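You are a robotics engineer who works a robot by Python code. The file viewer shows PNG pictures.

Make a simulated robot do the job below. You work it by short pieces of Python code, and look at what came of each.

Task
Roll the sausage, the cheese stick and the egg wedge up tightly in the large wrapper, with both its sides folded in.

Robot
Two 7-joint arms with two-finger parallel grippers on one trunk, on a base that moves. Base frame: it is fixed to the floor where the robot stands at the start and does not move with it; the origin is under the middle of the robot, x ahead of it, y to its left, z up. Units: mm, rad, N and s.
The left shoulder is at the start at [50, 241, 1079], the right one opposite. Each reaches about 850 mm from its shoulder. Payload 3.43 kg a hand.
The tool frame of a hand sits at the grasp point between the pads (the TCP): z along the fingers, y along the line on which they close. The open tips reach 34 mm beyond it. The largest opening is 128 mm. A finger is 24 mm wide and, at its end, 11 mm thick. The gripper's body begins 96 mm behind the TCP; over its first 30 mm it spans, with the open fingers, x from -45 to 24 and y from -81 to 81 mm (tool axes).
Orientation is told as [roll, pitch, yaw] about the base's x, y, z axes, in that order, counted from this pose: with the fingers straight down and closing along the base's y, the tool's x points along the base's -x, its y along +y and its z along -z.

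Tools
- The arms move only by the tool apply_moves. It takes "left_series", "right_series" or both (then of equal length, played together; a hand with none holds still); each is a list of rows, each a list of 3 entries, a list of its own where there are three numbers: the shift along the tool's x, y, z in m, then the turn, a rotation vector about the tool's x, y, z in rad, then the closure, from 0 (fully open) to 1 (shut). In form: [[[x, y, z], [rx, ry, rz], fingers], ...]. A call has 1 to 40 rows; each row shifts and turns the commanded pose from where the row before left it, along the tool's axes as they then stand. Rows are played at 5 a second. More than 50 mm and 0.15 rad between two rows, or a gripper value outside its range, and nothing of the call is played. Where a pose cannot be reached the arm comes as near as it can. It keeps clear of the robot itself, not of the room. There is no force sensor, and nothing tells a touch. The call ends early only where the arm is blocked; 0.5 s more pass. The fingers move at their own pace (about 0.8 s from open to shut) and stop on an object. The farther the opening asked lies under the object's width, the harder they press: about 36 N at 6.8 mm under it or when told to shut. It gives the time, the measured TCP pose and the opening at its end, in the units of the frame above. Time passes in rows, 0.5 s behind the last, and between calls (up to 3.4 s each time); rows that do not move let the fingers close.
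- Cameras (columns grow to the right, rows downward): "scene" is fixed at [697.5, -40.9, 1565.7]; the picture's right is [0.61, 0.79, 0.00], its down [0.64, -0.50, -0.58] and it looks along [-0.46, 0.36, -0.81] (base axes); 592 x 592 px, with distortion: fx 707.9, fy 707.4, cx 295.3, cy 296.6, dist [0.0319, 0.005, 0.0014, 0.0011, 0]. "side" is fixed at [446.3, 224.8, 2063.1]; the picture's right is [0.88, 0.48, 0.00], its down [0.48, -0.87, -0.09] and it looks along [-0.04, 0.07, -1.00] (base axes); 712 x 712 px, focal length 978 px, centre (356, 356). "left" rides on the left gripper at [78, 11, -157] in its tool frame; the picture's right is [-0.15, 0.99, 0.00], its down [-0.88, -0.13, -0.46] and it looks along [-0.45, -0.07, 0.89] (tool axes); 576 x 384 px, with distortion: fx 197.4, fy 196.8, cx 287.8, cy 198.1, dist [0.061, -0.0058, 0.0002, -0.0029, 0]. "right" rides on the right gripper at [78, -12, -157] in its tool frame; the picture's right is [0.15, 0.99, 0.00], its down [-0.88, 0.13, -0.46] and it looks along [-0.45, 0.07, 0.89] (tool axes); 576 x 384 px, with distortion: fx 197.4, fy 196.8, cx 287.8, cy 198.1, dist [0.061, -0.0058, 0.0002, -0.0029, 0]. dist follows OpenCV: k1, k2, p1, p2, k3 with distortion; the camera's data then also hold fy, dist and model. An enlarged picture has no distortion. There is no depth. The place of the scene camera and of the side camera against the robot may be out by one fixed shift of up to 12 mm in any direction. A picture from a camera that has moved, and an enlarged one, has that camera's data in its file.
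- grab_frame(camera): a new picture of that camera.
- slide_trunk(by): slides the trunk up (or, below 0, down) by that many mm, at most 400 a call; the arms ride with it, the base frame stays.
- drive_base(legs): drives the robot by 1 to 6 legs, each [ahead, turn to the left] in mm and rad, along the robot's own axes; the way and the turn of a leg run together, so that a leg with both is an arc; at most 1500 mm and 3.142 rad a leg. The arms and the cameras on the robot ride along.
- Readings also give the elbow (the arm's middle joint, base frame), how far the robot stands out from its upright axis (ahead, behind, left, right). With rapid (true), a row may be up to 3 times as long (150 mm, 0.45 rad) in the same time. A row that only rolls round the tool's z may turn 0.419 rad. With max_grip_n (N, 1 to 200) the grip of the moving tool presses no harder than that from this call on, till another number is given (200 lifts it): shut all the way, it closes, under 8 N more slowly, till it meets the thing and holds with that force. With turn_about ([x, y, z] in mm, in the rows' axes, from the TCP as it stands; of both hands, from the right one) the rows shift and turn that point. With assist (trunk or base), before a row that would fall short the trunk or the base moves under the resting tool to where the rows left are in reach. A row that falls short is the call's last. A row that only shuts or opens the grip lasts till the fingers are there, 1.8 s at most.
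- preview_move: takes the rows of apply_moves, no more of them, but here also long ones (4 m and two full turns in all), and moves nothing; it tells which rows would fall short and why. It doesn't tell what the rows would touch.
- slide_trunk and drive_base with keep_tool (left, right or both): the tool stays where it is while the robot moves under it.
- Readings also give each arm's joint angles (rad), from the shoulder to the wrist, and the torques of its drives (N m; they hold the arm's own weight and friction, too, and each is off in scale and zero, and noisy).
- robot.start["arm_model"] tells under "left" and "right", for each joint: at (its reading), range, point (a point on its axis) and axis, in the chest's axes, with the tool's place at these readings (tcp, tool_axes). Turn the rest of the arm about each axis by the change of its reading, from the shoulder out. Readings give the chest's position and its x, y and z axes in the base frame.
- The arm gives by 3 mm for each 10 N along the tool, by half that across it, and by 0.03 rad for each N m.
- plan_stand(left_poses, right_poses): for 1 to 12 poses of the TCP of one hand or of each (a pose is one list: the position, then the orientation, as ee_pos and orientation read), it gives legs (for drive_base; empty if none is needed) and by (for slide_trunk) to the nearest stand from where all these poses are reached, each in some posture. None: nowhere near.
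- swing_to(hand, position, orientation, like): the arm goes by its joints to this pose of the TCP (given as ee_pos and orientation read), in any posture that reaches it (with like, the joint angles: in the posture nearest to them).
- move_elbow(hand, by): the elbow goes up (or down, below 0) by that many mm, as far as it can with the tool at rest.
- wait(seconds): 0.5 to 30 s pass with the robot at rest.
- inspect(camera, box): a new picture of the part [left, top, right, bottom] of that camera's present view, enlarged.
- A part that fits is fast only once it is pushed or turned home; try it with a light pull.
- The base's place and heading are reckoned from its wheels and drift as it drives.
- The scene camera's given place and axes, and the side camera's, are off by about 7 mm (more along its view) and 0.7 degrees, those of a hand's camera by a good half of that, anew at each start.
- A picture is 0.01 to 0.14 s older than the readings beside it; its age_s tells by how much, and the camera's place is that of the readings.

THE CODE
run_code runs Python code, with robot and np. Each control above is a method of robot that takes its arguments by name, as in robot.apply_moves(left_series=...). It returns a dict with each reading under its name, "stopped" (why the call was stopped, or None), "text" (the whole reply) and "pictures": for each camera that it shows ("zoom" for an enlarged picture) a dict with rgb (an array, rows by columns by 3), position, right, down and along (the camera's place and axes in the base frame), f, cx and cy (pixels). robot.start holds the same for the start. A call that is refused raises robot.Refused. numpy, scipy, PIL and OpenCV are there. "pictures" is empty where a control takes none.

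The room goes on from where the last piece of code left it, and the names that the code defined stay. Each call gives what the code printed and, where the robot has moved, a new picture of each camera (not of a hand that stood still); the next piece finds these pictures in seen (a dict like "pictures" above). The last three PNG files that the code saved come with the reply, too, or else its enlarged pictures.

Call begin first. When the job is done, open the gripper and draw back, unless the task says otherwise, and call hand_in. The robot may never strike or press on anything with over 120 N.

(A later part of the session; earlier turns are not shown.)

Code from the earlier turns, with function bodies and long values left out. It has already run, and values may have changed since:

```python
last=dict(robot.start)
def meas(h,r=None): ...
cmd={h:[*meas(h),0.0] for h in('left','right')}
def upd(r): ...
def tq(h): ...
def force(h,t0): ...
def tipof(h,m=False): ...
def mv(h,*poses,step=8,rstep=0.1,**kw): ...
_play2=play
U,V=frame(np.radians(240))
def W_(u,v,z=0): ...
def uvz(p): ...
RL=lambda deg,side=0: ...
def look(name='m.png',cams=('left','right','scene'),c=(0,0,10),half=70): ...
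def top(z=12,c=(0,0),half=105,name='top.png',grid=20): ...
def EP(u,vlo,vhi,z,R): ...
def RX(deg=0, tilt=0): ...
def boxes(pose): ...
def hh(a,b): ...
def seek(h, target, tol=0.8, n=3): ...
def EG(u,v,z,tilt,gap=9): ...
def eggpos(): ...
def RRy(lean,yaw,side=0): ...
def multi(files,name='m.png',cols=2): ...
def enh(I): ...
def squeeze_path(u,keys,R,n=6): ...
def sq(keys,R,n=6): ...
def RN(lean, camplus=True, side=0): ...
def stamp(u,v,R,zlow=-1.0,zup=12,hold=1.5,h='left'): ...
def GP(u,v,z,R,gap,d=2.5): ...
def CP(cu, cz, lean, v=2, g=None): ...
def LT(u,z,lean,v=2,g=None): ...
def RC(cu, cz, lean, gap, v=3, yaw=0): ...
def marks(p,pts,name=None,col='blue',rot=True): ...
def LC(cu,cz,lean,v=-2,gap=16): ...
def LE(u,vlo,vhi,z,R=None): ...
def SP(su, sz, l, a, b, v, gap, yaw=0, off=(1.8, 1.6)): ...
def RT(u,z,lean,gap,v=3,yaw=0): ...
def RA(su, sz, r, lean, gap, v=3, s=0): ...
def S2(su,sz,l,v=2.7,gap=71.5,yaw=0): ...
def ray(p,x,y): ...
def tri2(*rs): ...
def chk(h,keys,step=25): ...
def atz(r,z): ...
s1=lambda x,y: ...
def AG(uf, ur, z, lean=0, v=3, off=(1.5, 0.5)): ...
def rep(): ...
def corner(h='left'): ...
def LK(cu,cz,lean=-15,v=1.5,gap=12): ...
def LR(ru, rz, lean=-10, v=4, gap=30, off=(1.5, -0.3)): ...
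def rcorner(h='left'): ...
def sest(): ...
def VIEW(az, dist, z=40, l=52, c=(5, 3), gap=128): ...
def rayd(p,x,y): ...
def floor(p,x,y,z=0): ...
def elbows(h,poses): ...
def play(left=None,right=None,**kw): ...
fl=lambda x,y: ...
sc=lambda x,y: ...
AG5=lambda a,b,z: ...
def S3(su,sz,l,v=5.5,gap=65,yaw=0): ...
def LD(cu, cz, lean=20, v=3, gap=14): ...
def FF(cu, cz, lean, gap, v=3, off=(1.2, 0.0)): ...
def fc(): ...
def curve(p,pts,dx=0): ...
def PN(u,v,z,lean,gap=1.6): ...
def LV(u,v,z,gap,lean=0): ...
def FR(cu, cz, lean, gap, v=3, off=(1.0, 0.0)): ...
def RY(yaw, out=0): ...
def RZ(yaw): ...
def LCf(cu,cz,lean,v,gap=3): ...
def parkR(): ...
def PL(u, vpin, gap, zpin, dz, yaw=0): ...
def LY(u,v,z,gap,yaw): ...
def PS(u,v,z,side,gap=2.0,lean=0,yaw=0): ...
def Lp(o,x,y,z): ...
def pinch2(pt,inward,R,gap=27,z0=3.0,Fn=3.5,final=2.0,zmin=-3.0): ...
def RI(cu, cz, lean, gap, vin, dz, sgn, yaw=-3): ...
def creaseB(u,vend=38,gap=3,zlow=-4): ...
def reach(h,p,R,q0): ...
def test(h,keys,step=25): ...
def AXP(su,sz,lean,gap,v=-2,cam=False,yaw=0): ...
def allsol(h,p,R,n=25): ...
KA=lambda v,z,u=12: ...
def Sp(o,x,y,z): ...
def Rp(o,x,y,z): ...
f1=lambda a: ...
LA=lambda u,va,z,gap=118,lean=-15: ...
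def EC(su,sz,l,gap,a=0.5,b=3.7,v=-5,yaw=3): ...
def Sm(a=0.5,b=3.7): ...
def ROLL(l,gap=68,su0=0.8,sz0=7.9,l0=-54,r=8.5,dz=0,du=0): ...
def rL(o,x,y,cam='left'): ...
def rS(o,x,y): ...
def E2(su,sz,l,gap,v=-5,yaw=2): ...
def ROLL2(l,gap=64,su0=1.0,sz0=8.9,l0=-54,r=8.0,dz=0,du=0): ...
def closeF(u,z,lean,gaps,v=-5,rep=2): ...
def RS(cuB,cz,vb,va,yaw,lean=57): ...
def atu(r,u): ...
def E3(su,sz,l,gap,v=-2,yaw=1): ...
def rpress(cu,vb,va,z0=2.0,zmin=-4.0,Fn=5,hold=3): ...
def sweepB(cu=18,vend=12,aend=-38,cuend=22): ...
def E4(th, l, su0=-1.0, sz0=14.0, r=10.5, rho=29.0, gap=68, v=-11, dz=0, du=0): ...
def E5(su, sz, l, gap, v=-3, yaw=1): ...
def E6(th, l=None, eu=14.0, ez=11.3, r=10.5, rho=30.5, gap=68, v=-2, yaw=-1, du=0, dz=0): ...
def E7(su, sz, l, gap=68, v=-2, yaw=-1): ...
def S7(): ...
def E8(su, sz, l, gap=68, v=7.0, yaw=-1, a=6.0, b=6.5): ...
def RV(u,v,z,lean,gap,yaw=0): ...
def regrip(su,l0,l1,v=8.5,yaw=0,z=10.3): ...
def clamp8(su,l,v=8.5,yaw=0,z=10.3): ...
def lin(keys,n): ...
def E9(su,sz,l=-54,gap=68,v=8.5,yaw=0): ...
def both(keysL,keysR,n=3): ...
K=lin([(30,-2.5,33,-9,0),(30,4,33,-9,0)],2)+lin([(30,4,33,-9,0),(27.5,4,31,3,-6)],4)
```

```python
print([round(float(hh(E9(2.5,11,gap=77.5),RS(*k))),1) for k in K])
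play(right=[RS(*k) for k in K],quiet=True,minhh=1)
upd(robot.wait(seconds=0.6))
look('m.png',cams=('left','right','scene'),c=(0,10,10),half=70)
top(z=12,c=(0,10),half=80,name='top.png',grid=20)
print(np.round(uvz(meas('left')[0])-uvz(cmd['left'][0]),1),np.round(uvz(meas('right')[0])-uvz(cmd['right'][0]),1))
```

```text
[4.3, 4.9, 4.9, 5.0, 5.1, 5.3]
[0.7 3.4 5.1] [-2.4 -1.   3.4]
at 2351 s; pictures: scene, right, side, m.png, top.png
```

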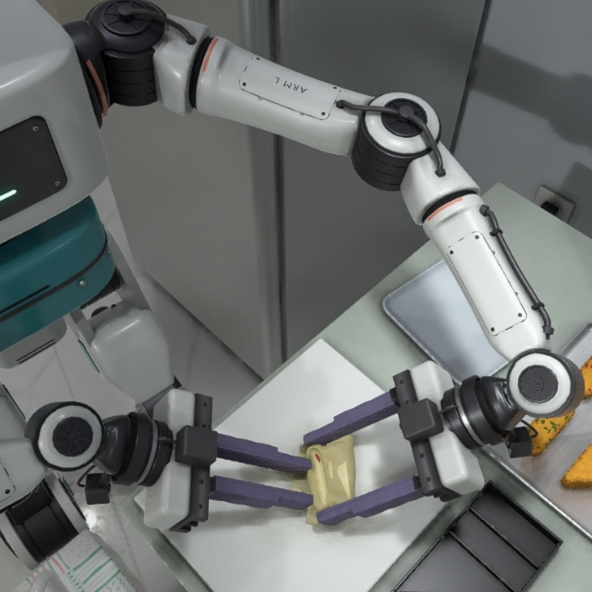

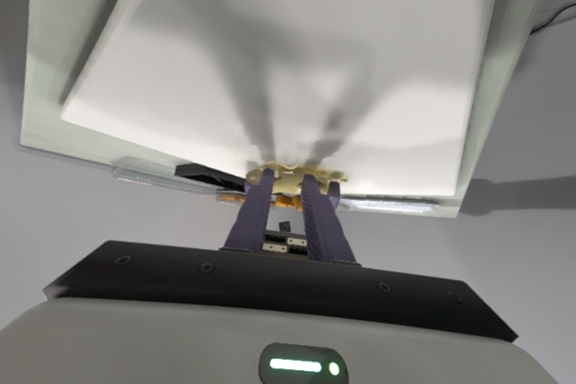

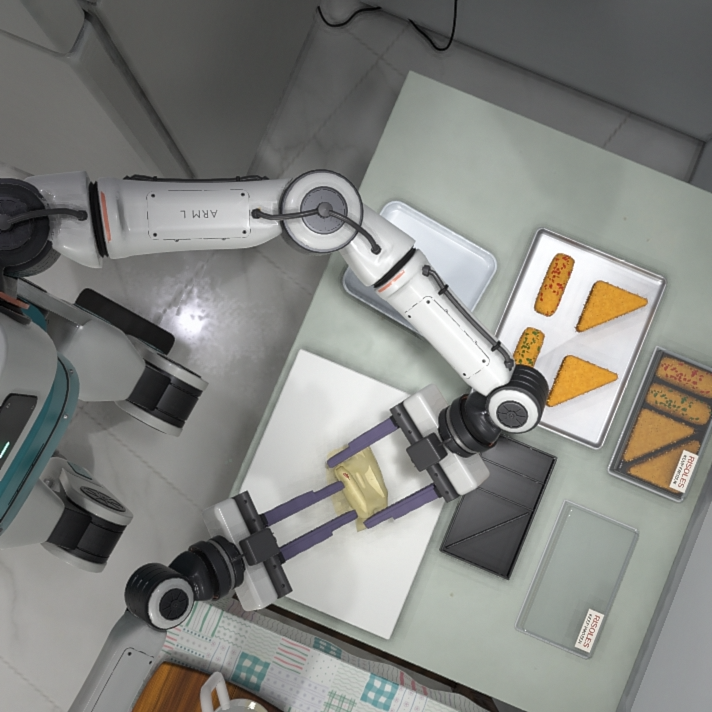

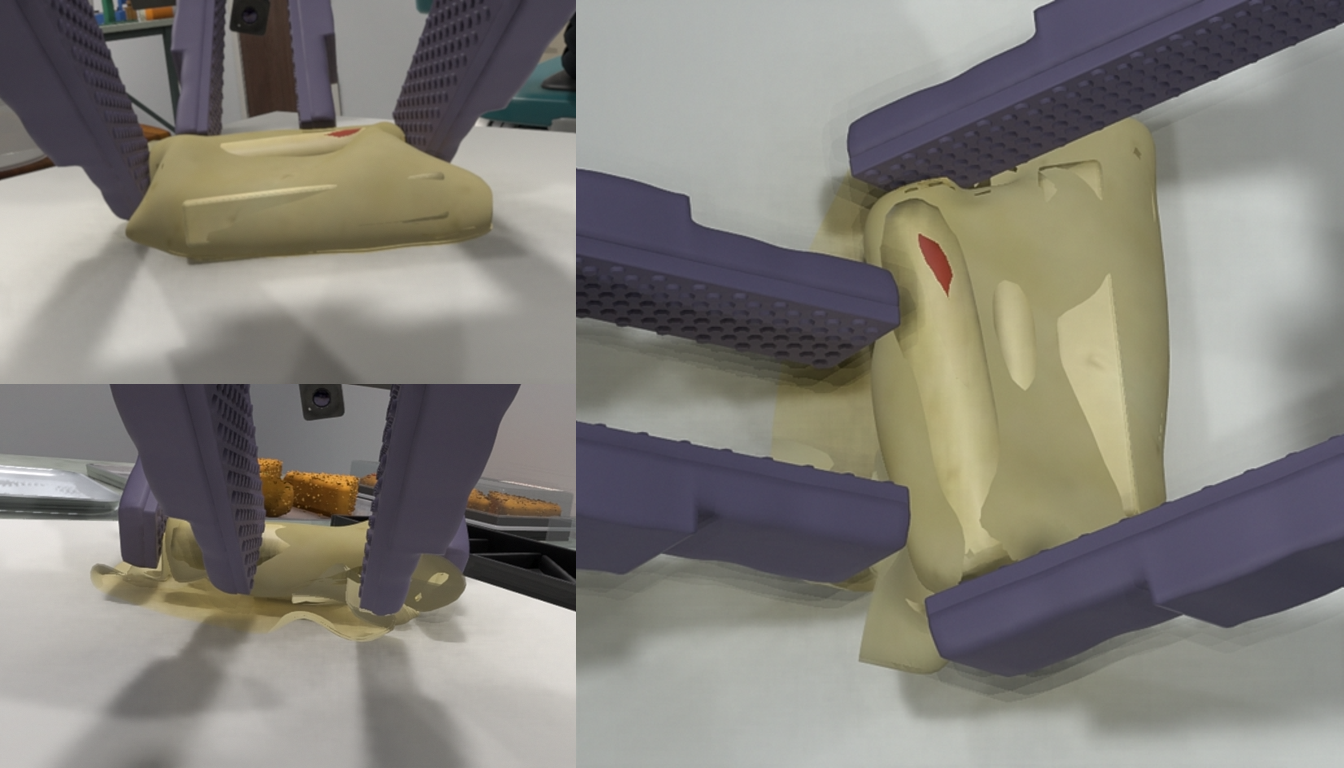

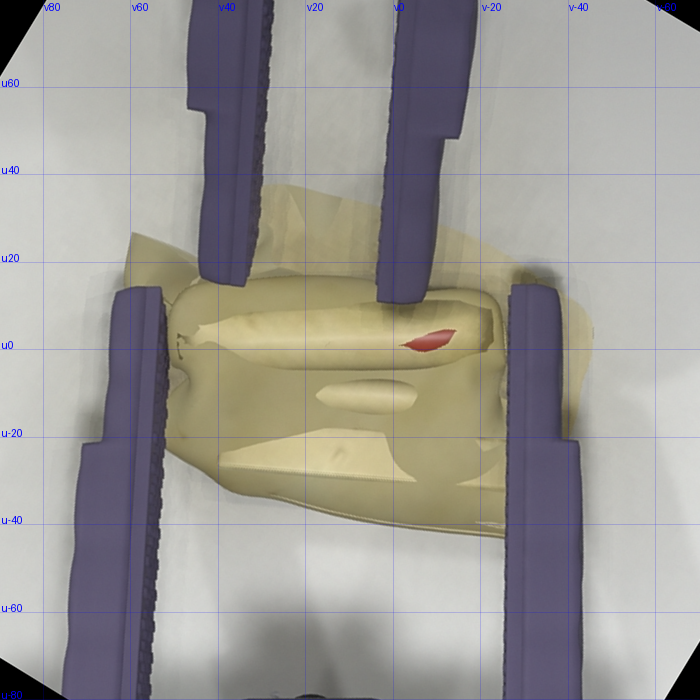

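```python
K=lin([(27.5,4,31,3,-6),(27.5,-2.5,31,3,-6)],3)+[(27.5,-2.5,31,3,-6)]*2+lin([(27.5,-2.5,31,3,-6),(30,-2.5,31,3,0)],5)
play(right=[RS(*k) for k in K],quiet=True,minhh=1)
upd(robot.wait(seconds=0.6))
look('m.png',cams=('left','right','scene'),c=(0,10,10),half=70)
top(z=12,c=(0,10),half=80,name='top.png',grid=20)
print(np.round(uvz(meas('left')[0])-uvz(cmd['left'][0]),1),np.round(uvz(meas('right')[0])-uvz(cmd['right'][0]),1))
```

```text
[0.7 3.5 4.8] [-2.5  0.9  5.1]
at 2354 s; pictures: scene, right, side, m.png, top.png
```

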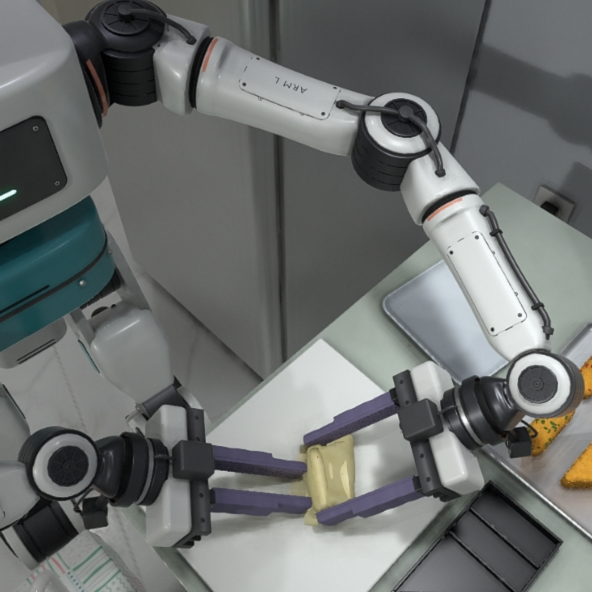

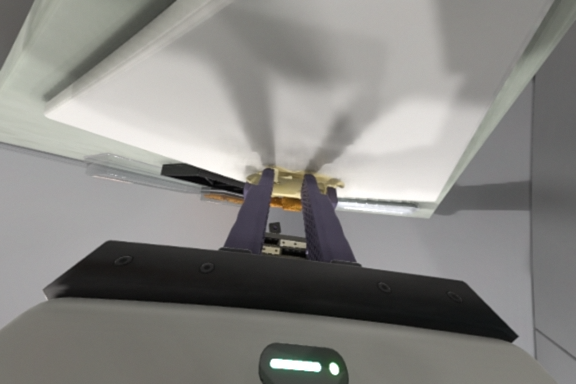

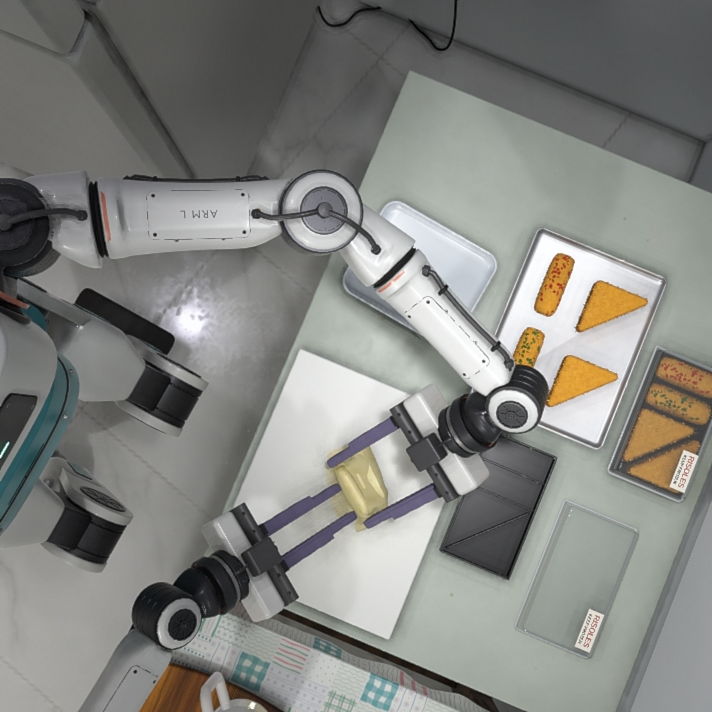

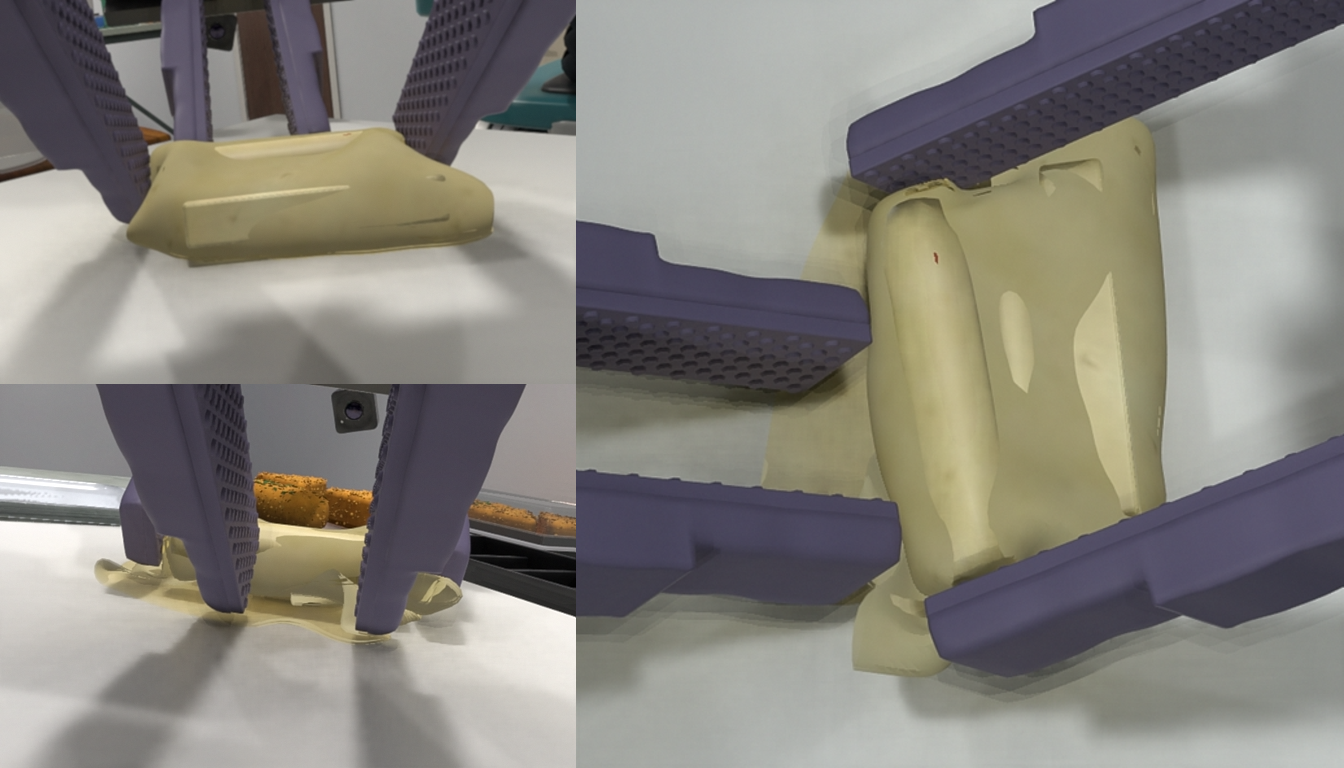

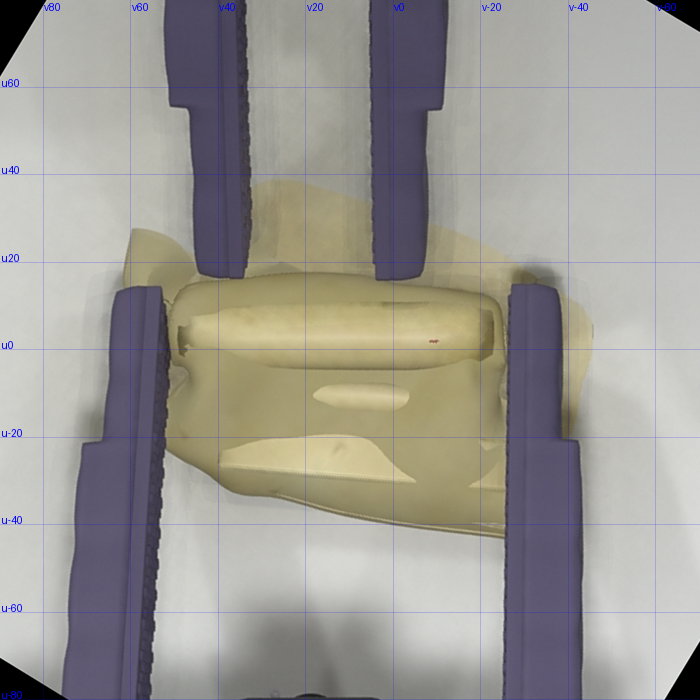

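```python
from scipy.spatial.transform import Rotation as Rot_
def RT(cuB,cz,vb,va,yaw,phi=0.035,lean=57):
    p,Rm,g=RS(cuB,cz,vb,va,yaw,lean)
    piv=W_(cuB,vb+5,cz)
    ax=np.array([U[0],U[1],0.0])
    Q=Rot_.from_rotvec(ax*phi).as_matrix()
    return (piv+Q@(p-piv),Q@Rm,g)
K=lin([(30,-2.5,31,3,0,0),(30,2,31,3,0,0.02)],2)+lin([(30,2,31,3,0,0.02),(28,2,31,3,-6,0.035)],3)
ps,c=chk('right',[RT(*k) for k in K],step=10); print(c)
play(right=[RT(*k) for k in K],quiet=True,minhh=1)
upd(robot.wait(seconds=0.6)); t0=tq('right')
print(np.round(uvz(meas('right')[0])-uvz(cmd['right'][0]),1))
for cz in (-1,-3,-5):
    play(right=[RT(28,cz,31,3,-6)],quiet=True,minhh=1); upd(robot.wait(seconds=0.5))
    print(cz,np.round(uvz(meas('right')[0])-uvz(cmd['right'][0]),1),np.round(force('right',t0),1))
look('m.png',cams=('left','right','scene'),c=(0,10,10),half=70)
```

```text
(19, 2, 22, 17)
[-2.8 -0.7  4.2]
-1 [-1.8  0.1  4.4] [ 0.3  0.6 -2.4]
-3 [-1.2  0.7  5.5] [ 1.7  1.  -5.2]
-5 [-1.3  0.6  7.4] [ 2.2  1.8 -9.1]
at 2360 s; pictures: scene, right, side, m.png
```

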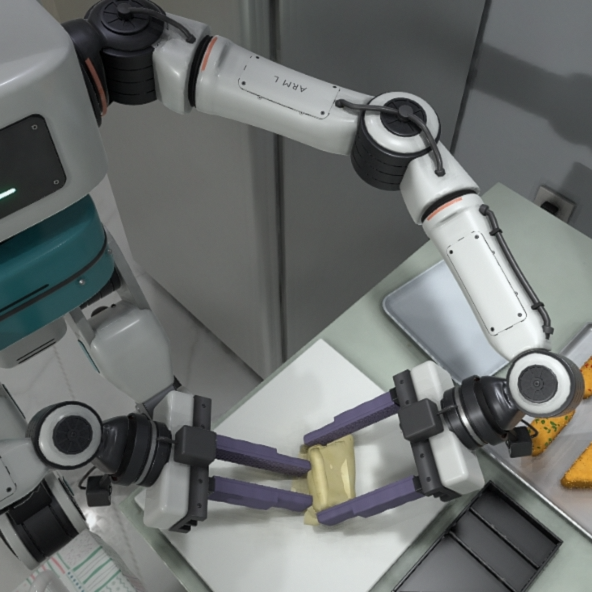

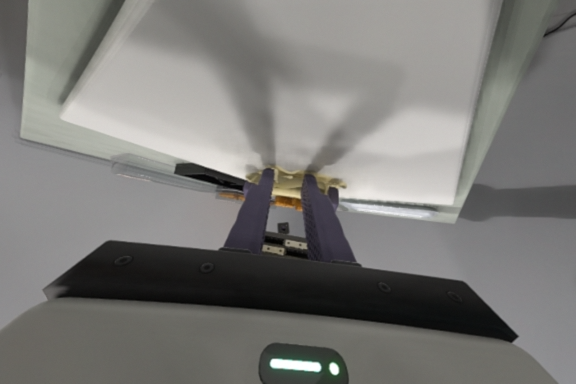

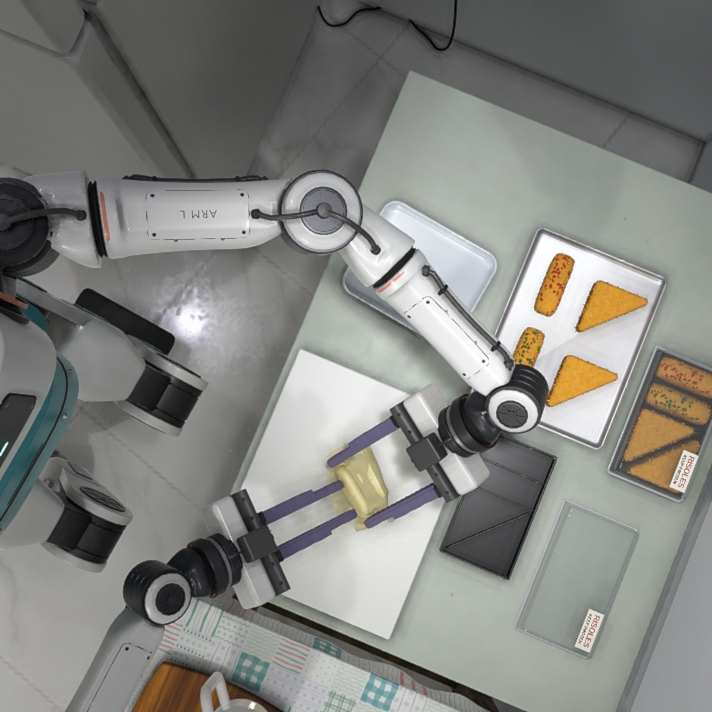

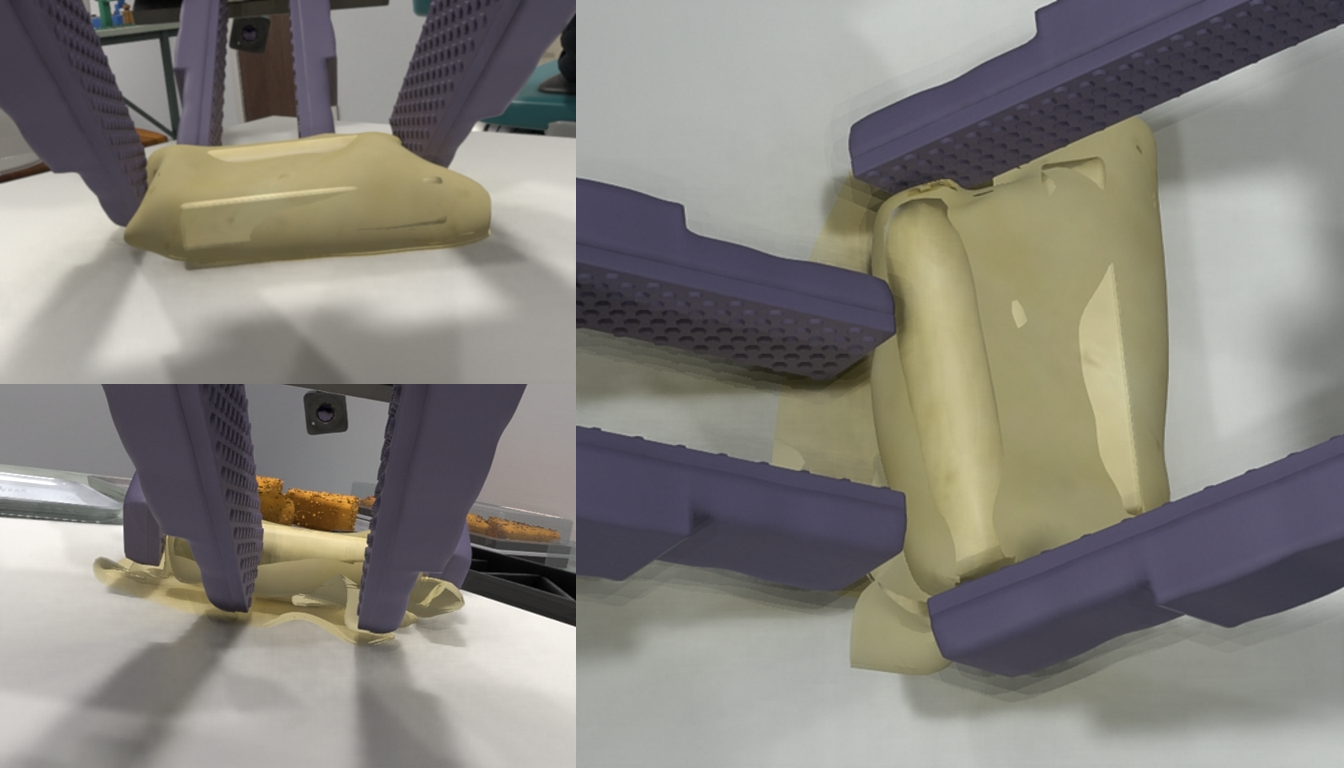

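```python
K=lin([(28,-5,31,3,-6),(30.5,-4.5,31,3,0)],6)
play(right=[RT(*k) for k in K],quiet=True,minhh=1)
upd(robot.wait(seconds=0.6))
print(np.round(uvz(meas('right')[0])-uvz(cmd['right'][0]),1),np.round(force('right',t0),1))
look('m.png',cams=('left','right','scene'),c=(0,10,10),half=70)
top(z=12,c=(0,10),half=80,name='top.png',grid=20)
print(np.round(uvz(meas('left')[0])-uvz(cmd['left'][0]),1))
```

```text
[-3.   0.6  7. ] [ 0.5 -1.3 -8.4]
[1.4 3.  4. ]
at 2362 s; pictures: scene, right, side, m.png, top.png
```

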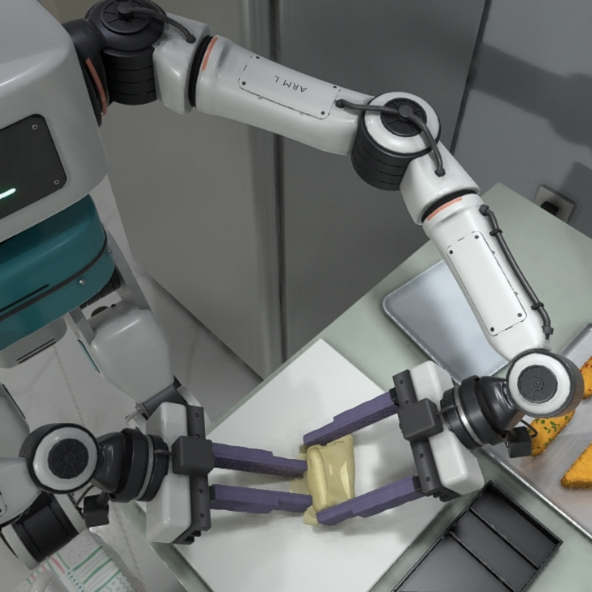

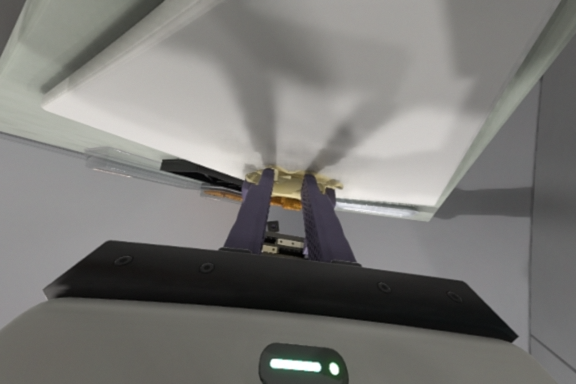

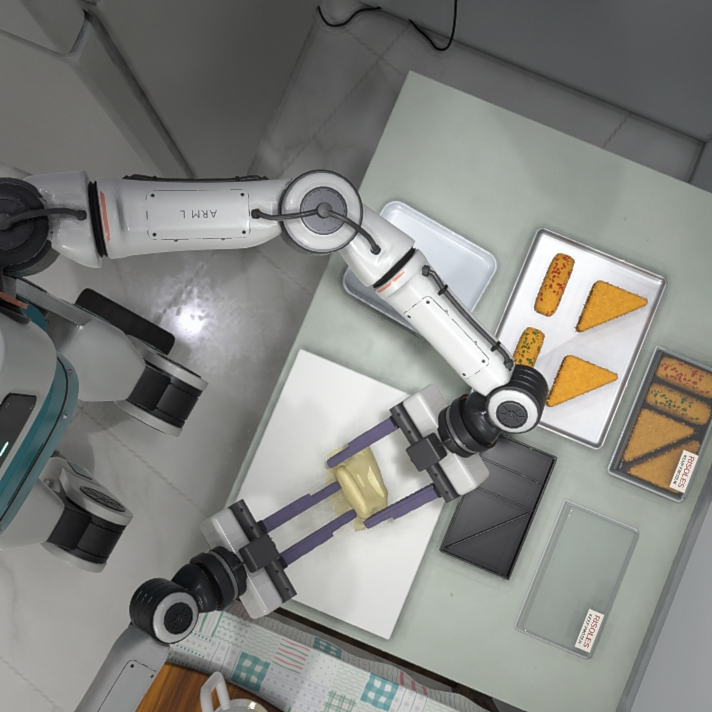

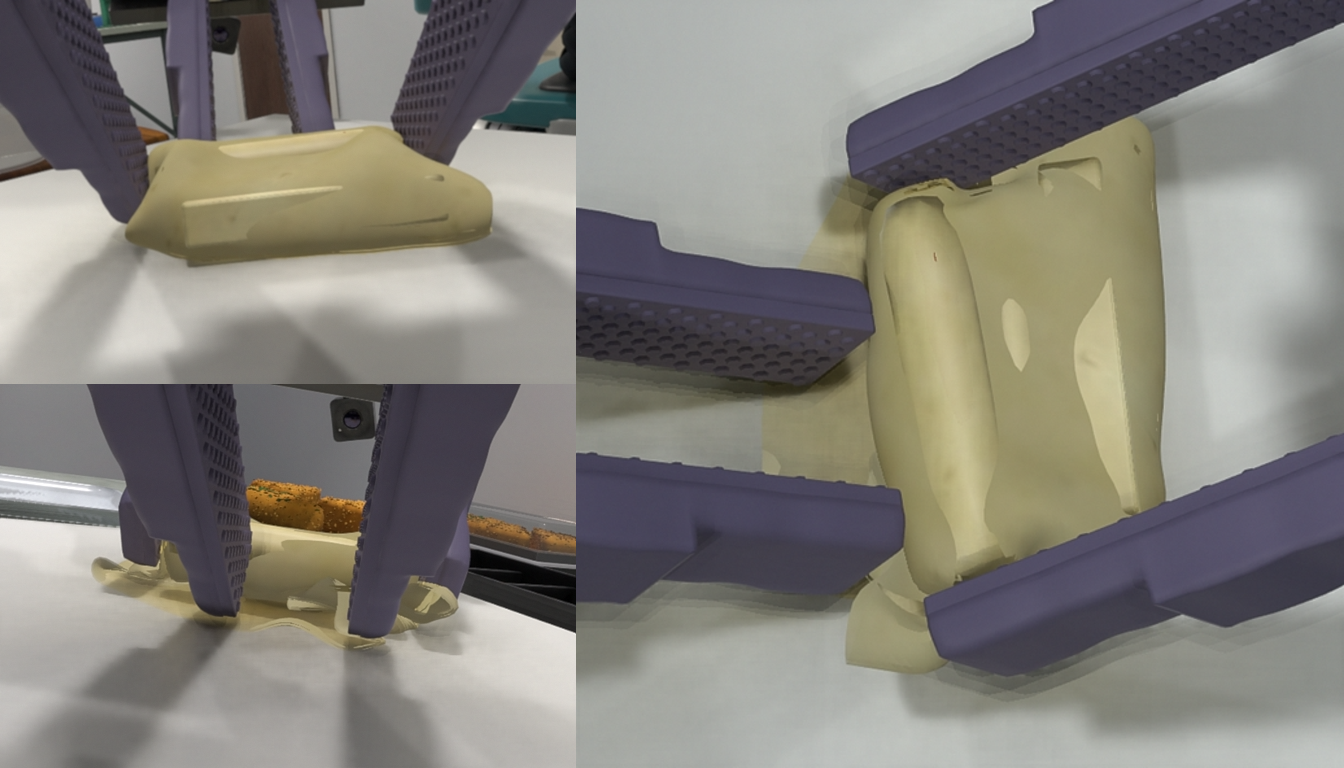

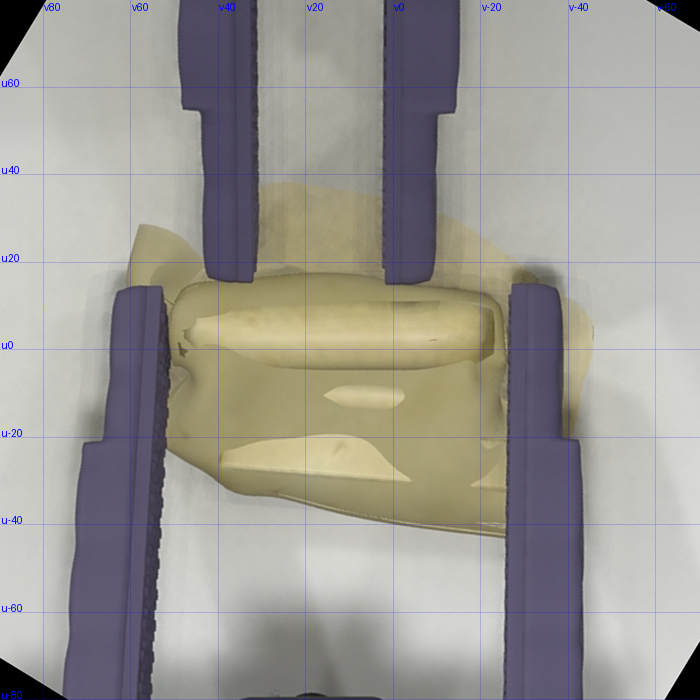

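```python
K=lin([(30.5,-4.5,31,3,0,2.5,11,0),(33.5,-4.5,31,3,0.5,1.0,11,-3)],6)
Lp=[E9(k[5],k[6],yaw=k[7]) for k in K]; Rp=[RT(*k[:5]) for k in K]
print(chk('right',[Rp[-1]],step=10)[1], chk('left',[Lp[-1]],step=10)[1])
play(left=Lp,right=Rp,quiet=True,minhh=1)
upd(robot.wait(seconds=0.6))
print(np.round(uvz(meas('right')[0])-uvz(cmd['right'][0]),1),np.round(force('right',t0),1))
look('m.png',cams=('left','right','scene'),c=(0,10,10),half=70)
top(z=12,c=(0,10),half=80,name='top.png',grid=20)
print(np.round(uvz(meas('left')[0])-uvz(cmd['left'][0]),1))
```

```text
(21, 8, 24, 12) (407, 6, 254, 29)
PROBLEM None t: 2363.9
left_ee_pos: [496.6, 183.3, 827.2]
left_orientation: [-0.002, -0.938, -2.136]
left_finger_gap: 77.1
left_joint angles: [1.386, 0.604, -1.618, 0.859, 2.44, -1.684, -1.925]
left_joint torques: [10.59, 2.12, 5.16, 0.41, -0.19, -0.01, -0.04]
left_elbow: [312.9, 401.4, 1029.7]
right_ee_pos: [464.3, 120.2, 822.4]
right_orientation: [-0.067, -1.003, 1.103]
right_finger_gap: 28.0
right_joint angles: [1.415, 0.382, -1.838, 1.894, -2.728, 0.578, -2.049]
right_joint torques: [6.25, 0.73, 1.84, 2.69, 0.21, 0.63, -0.05]
right_elbow: [341.9, -337.6, 1031.4]
left joints allow a turn about the tool's z of: [1.047, -5.061]
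right joints allow a turn about the tool's z of: [4.189, -1.222]
trunk travel left (down, up): [-250.0, 151.0]
robot x, y, heading: [2.1, -0.0, 0.002]
stands out: [645.0, 280.0, 459.0, 399.0]
chest position: [0.0, 1.0, 1080.8]
chest axes: [[1.0, 0.0, 0.0008], [0.0, 1.0, 0.0002], [-0.0008, -0.0002, 1.0]]
left pos [496.6 183.3 827.2] rpy [-0.002 -0.938 -2.136] gap 77.1 err [ 0.9 -3.6  4.2] [ 0.004 -0.001  0.009]
right pos [464.3 120.2 822.4] rpy [-0.067 -1.003  1.103] gap 28.0 err [1.4 3.8 7.7] [ 0.008 -0.006 -0.009]
Traceback (most recent call last):
  File "code219", line 7, in play
    return _play4(left=left,right=right,**kw)
  File "code79", line 23, in play
    return _play3(left=left,right=right,**kw)
  File "code30", line 21, in play
    return _play2(left=left,right=right,**kw)
  File "code7", line 40, in play
    raise RuntimeError('stopped')
RuntimeError: stopped
at 2364 s; pictures: scene, left, side
```

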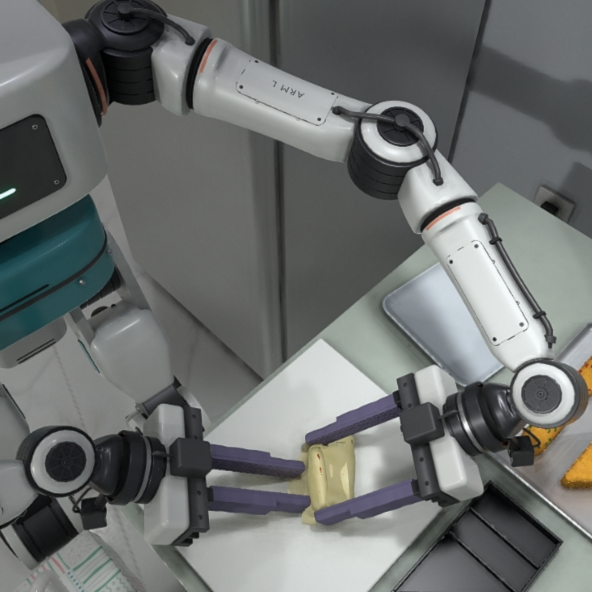

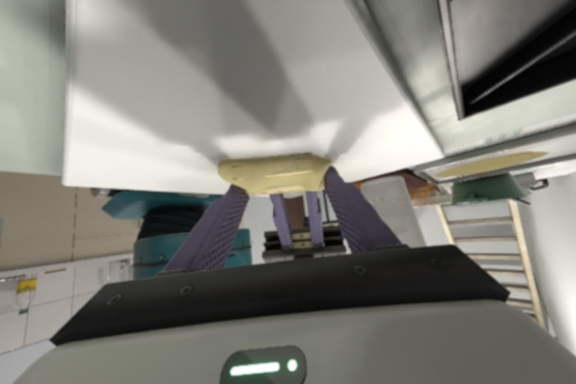

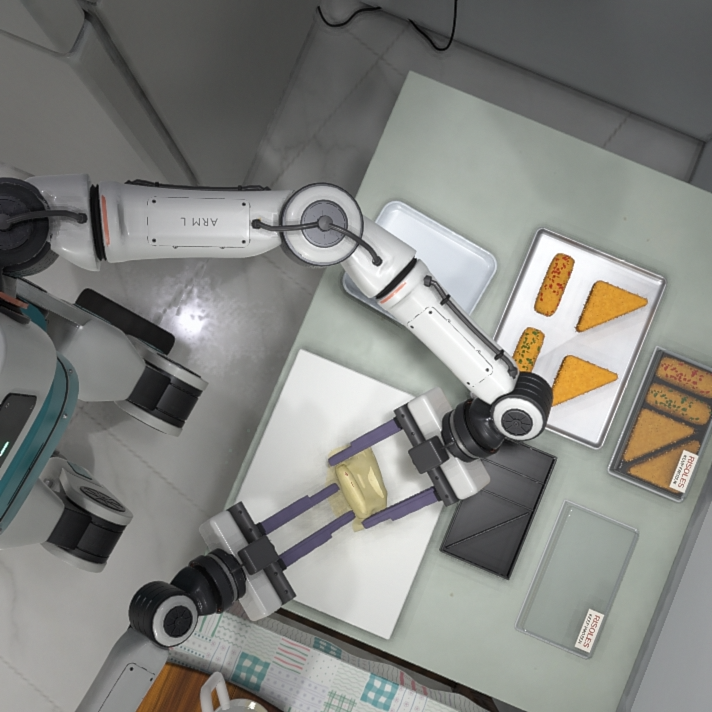

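```python
print(np.round(cmd['left'][0]-Lp[-1][0],2),np.round(cmd['right'][0]-Rp[-1][0],2))
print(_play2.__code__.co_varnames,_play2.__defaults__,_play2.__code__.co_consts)
print(np.round(force('right',t0),1))
look('m.png',cams=('left','right','scene'),c=(0,10,10),half=70)
top(z=12,c=(0,10),half=80,name='top.png',grid=20)
```

```text
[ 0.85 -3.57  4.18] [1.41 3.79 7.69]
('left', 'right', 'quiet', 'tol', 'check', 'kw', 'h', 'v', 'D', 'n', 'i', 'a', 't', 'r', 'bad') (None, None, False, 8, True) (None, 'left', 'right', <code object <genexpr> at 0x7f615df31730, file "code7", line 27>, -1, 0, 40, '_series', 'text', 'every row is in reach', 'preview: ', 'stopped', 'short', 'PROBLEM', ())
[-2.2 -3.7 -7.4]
at 2364 s; pictures: m.png, top.png
```

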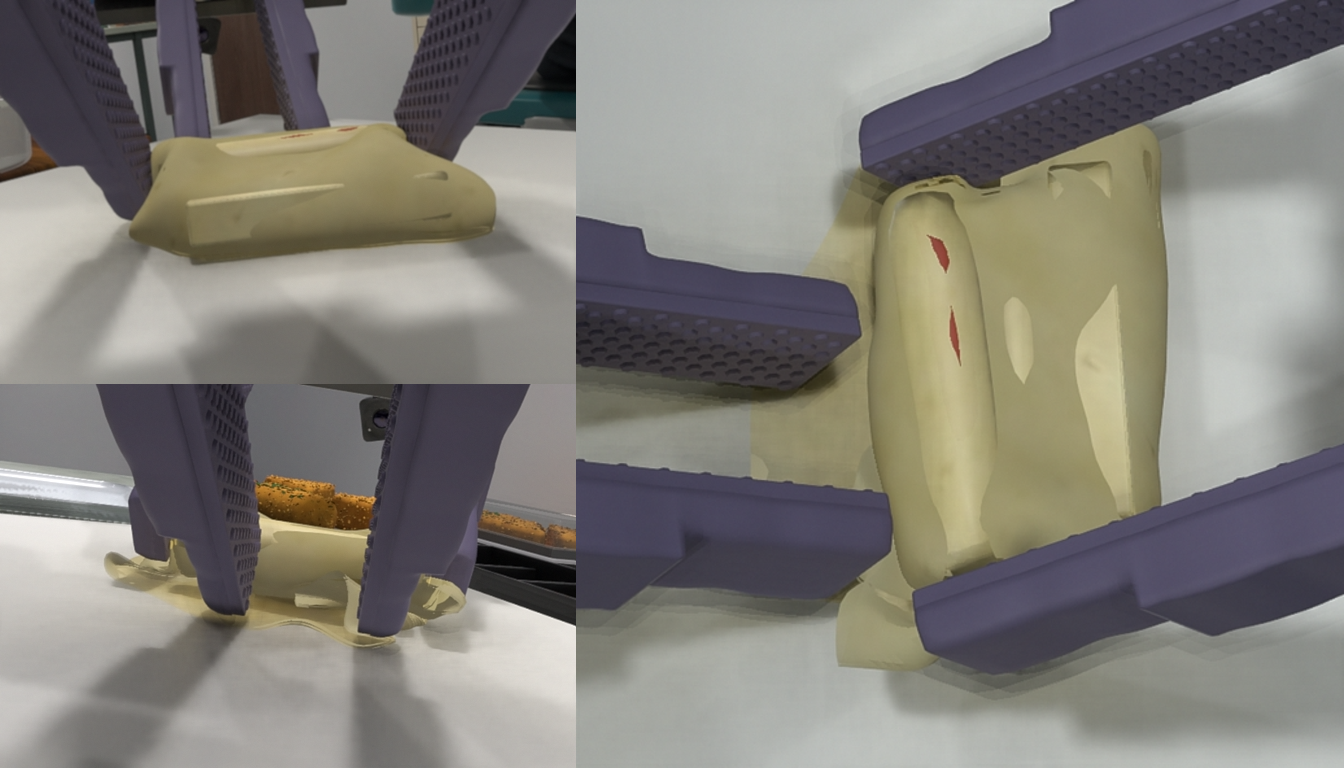

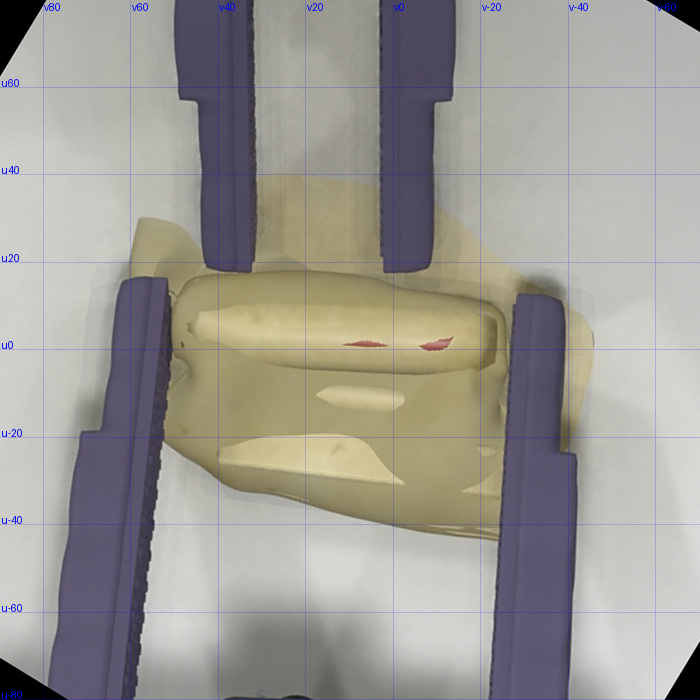

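```python
cmd['left']=[np.array(Lp[-1][0]),np.array(Lp[-1][1]),Lp[-1][2]]
cmd['right']=[np.array(Rp[-1][0]),np.array(Rp[-1][1]),Rp[-1][2]]
print(type(cmd['left']))
for l,su in ((-54,1),(-40,3),(-25,5),(-15,6),(-10,6.5)):
    p=E9(su,13,l=l,yaw=-3,gap=77.5)
    print(l,np.round(uvz(p[0]),1),np.round(hh(p,cmd['right']),1),np.round(uvz(tipof('left')),1) if l==-54 else '')
    # low corner of the pad
    Rm=p[1]; tipc=p[0]+Rm[:,2]*34
    print('   tip centre',np.round(uvz(tipc),1),'corners',np.round(uvz(tipc+12*Rm[:,0]),1),np.round(uvz(tipc-12*Rm[:,0]),1))
```

```text
<class 'list'>
-54 [-21.8   9.5  33.7] 10.4 [ 5.7  8.  11.7]
   tip centre [ 5.7  8.  13.7] corners [-1.4  8.4  4. ] [12.7  7.7 23.4]
-40 [-14.    9.2  37.6] 6.2 
   tip centre [ 7.8  8.  11.6] corners [-1.4  8.5  3.9] [17.   7.6 19.3]
-25 [-4.9  8.8 40.1] 4.9 
   tip centre [9.4 8.1 9.3] corners [-1.4  8.6  4.2] [20.3  7.5 14.4]
-15 [ 1.   8.6 40.7] 4.7 
   tip centre [9.8 8.1 7.9] corners [-1.8  8.7  4.8] [21.4  7.5 11. ]
-10 [ 4.   8.4 40.7] 4.4 
   tip centre [9.9 8.1 7.2] corners [-1.9  8.7  5.1] [21.7  7.5  9.3]
at 2364 s; pictures: none, as the robot has not moved
```

```python
K=lin([(1,11,-54),(1.5,13,-48),(3.5,13,-35),(6,13,-15)],12)
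Lp=[E9(k[0],k[1],l=k[2],yaw=-3) for k in K]
play(left=Lp,quiet=True,minhh=0,tol=12)
upd(robot.wait(seconds=0.6))
print(np.round(uvz(meas('left')[0])-uvz(cmd['left'][0]),1),np.round(uvz(meas('right')[0])-uvz(cmd['right'][0]),1),np.round(force('right',t0),1),last['left_finger_gap'])
look('m.png',cams=('left','right','scene'),c=(0,10,10),half=70)
top(z=12,c=(0,10),half=80,name='top.png',grid=20)
```

```text
[0.7 3.7 2.8] [-3.4 -0.9  7.7] [ 0.1 -0.4 -8.9] 77.1
at 2367 s; pictures: scene, left, side, m.png, top.png
```

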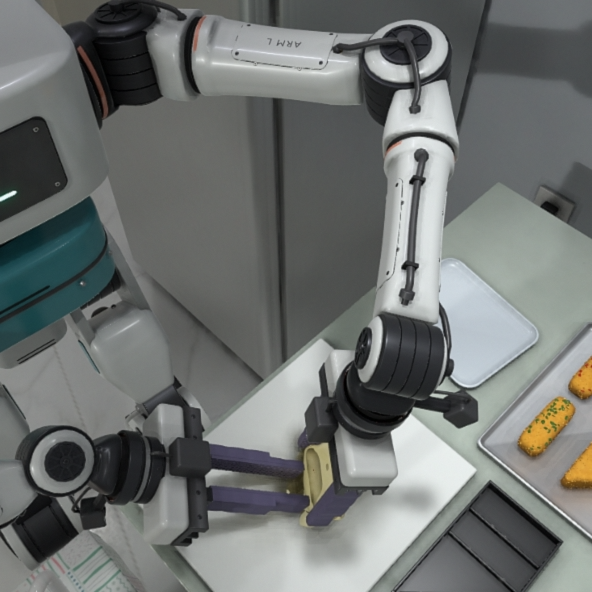

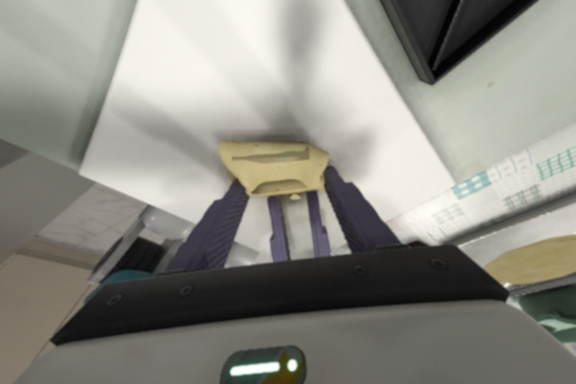

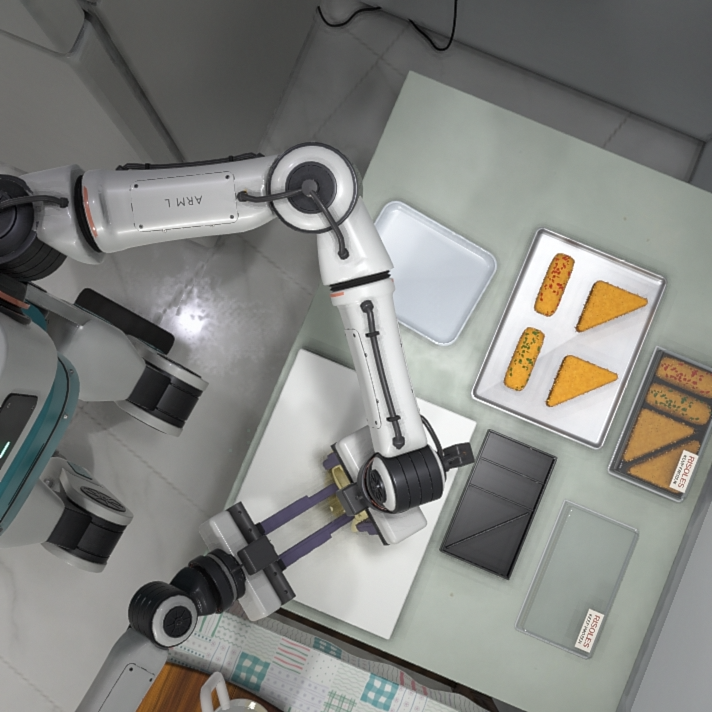

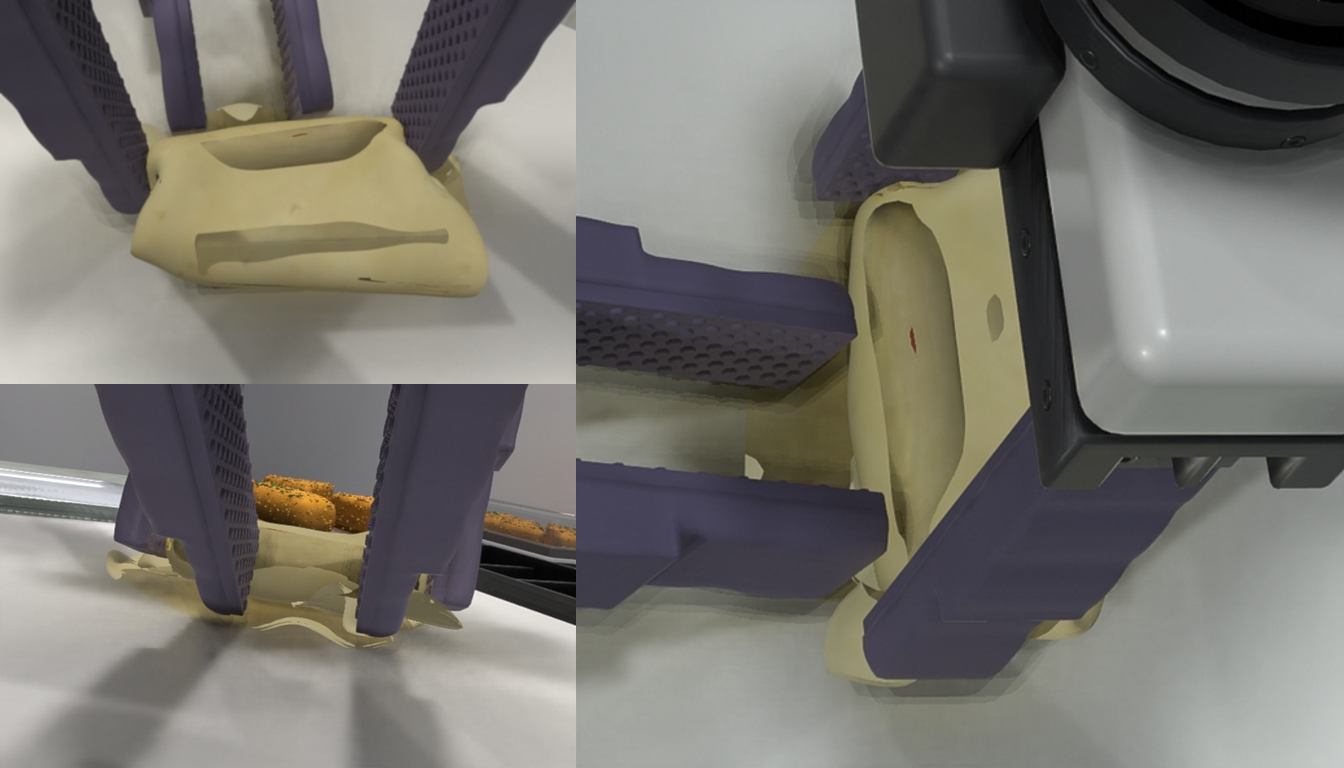

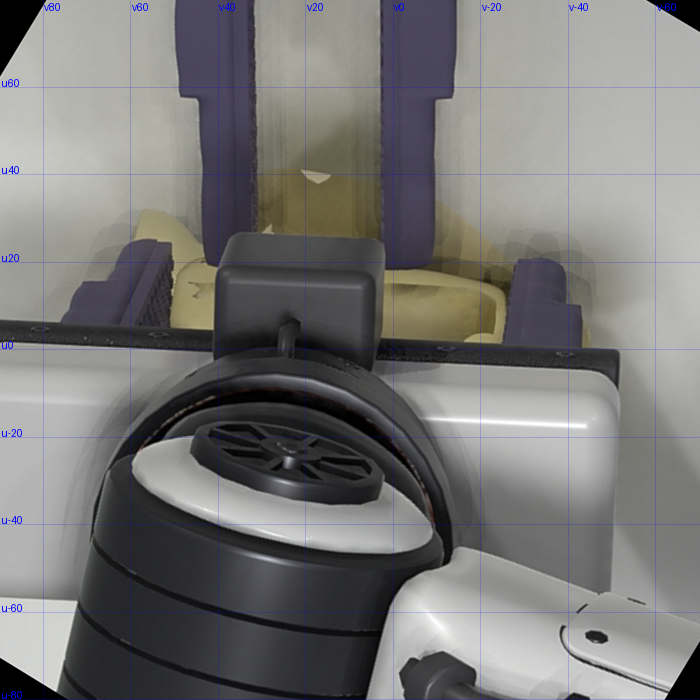

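```python
import dis,io,contextlib
s=io.StringIO()
with contextlib.redirect_stdout(s): dis.dis(regrip)
print(' | '.join(l.split('(')[-1].rstrip(')') for l in s.getvalue().splitlines() if '(' in l))
s=io.StringIO()
with contextlib.redirect_stdout(s): dis.dis(clamp8)
print(' | '.join(l.split('(')[-1].rstrip(')') for l in s.getvalue().splitlines() if '(' in l))
for f in (E8,E9):
    s=io.StringIO()
    with contextlib.redirect_stdout(s): dis.dis(f)
    print(' | '.join(l.split('(')[-1].rstrip(')') for l in s.getvalue().splitlines() if '(' in l))
for l in (-54,-15):
    p=E8(7,10.3,l,98,8.5,-3);Rm=p[1]; tipc=p[0]+Rm[:,2]*34
    print(l,'tip centre',np.round(uvz(tipc),1),'corners',np.round(uvz(tipc+12*Rm[:,0]),1),np.round(uvz(tipc-12*Rm[:,0]),1), hh(p,cmd['right']))
```

```text
81, 86, 94 | to L2 | g | mv + NULL | 'left' | cmd | 'left' | 0 | cmd | 'left' | 1 | G_ + NULL | g | True | 'quiet', | upd + NULL | robot | wait + NULL|self | 0.7 | 'seconds', | to L1 | mv + NULL | 'left' | E8 + NULL | su | 1 | + | 16 | l0 | 98 | v, yaw | 'v', 'yaw' | 2 | True | 'step', 'quiet' | chk + NULL | 'left' | E8 + NULL | su | 1 | + | 20 | l0, l1 | + | 2 | / | 98 | v, yaw | 'v', 'yaw' | E8 + NULL | su | 1 | + | 20 | l1 | 98 | v, yaw | 'v', 'yaw' | 6 | 'step', | ps, c | print + NULL | c | c | 1 | 4 | > | to L3 | play + NULL | ps | True | 'left', 'quiet' | None
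mv + NULL | 'left' | E8 + NULL | su, z | l | 98 | v, yaw | 'v', 'yaw' | 2 | True | 'step', 'quiet' | Sm + NULL | 6 | 6.5 | 90, 82, 76, 68 | to L2 | g | mv + NULL | 'left' | E8 + NULL | su, z | l, g | v, yaw | 'v', 'yaw' | True | 'quiet', | upd + NULL | robot | wait + NULL|self | 0.8 | 'seconds', | to L1 | upd + NULL | robot | wait + NULL|self | 0.7 | 'seconds', | Sm + NULL | 6 | 6.5 | None
np | radians + NULL|self | l | r | np | array + NULL|self | np | sin + NULL|self | r | np | cos + NULL|self | r | ax | np | array + NULL|self | np | cos + NULL|self | r | np | sin + NULL|self | r | la | a, ax | * | b, la | * | + | d | W_ + NULL | su, v | sz | RZ + NULL | yaw | d | 0 | U | * | @ | + | np | array + NULL|self | 0 | 0 | d | 1 | + | -0.5 | U | * | + | np | array + NULL|self | 0, 0, -1.0 | + | P | TP + NULL | P | RZ + NULL | yaw | RL + NULL | l | @ | G_ + NULL | gap
E8 + NULL | su | 3.5 | - | sz, l | gap, v | yaw | 'v', 'yaw'
-54 tip centre [15.2  8.  11. ] corners [8.1 8.4 1.3] [22.2  7.7 20.7] 15.545910307860064
-15 tip centre [14.3  8.1  5.2] corners [2.7 8.7 2.1] [25.9  7.5  8.3] 12.583844565976959
at 2367 s; pictures: none, as the robot has not moved
```

```python
play(left=[E9(5.5,12,l=-13,yaw=-3),E9(5.5,11,l=-12,yaw=-3)],quiet=True,minhh=0,tol=12)
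import functools
_play_orig=play
def play(left=None,right=None,**kw):
    kw.setdefault('tol',12)
    return _play_orig(left=left,right=right,**kw)
regrip(2.5,-12,-54,v=8.5,yaw=-3)
look('m.png',cams=('left','right','scene'),c=(5,10,10),half=70)
top(z=12,c=(0,10),half=80,name='top.png',grid=20)
```

```text
(291, 15, 212, 38)
at 2380 s; pictures: scene, left, side, m.png, top.png
```

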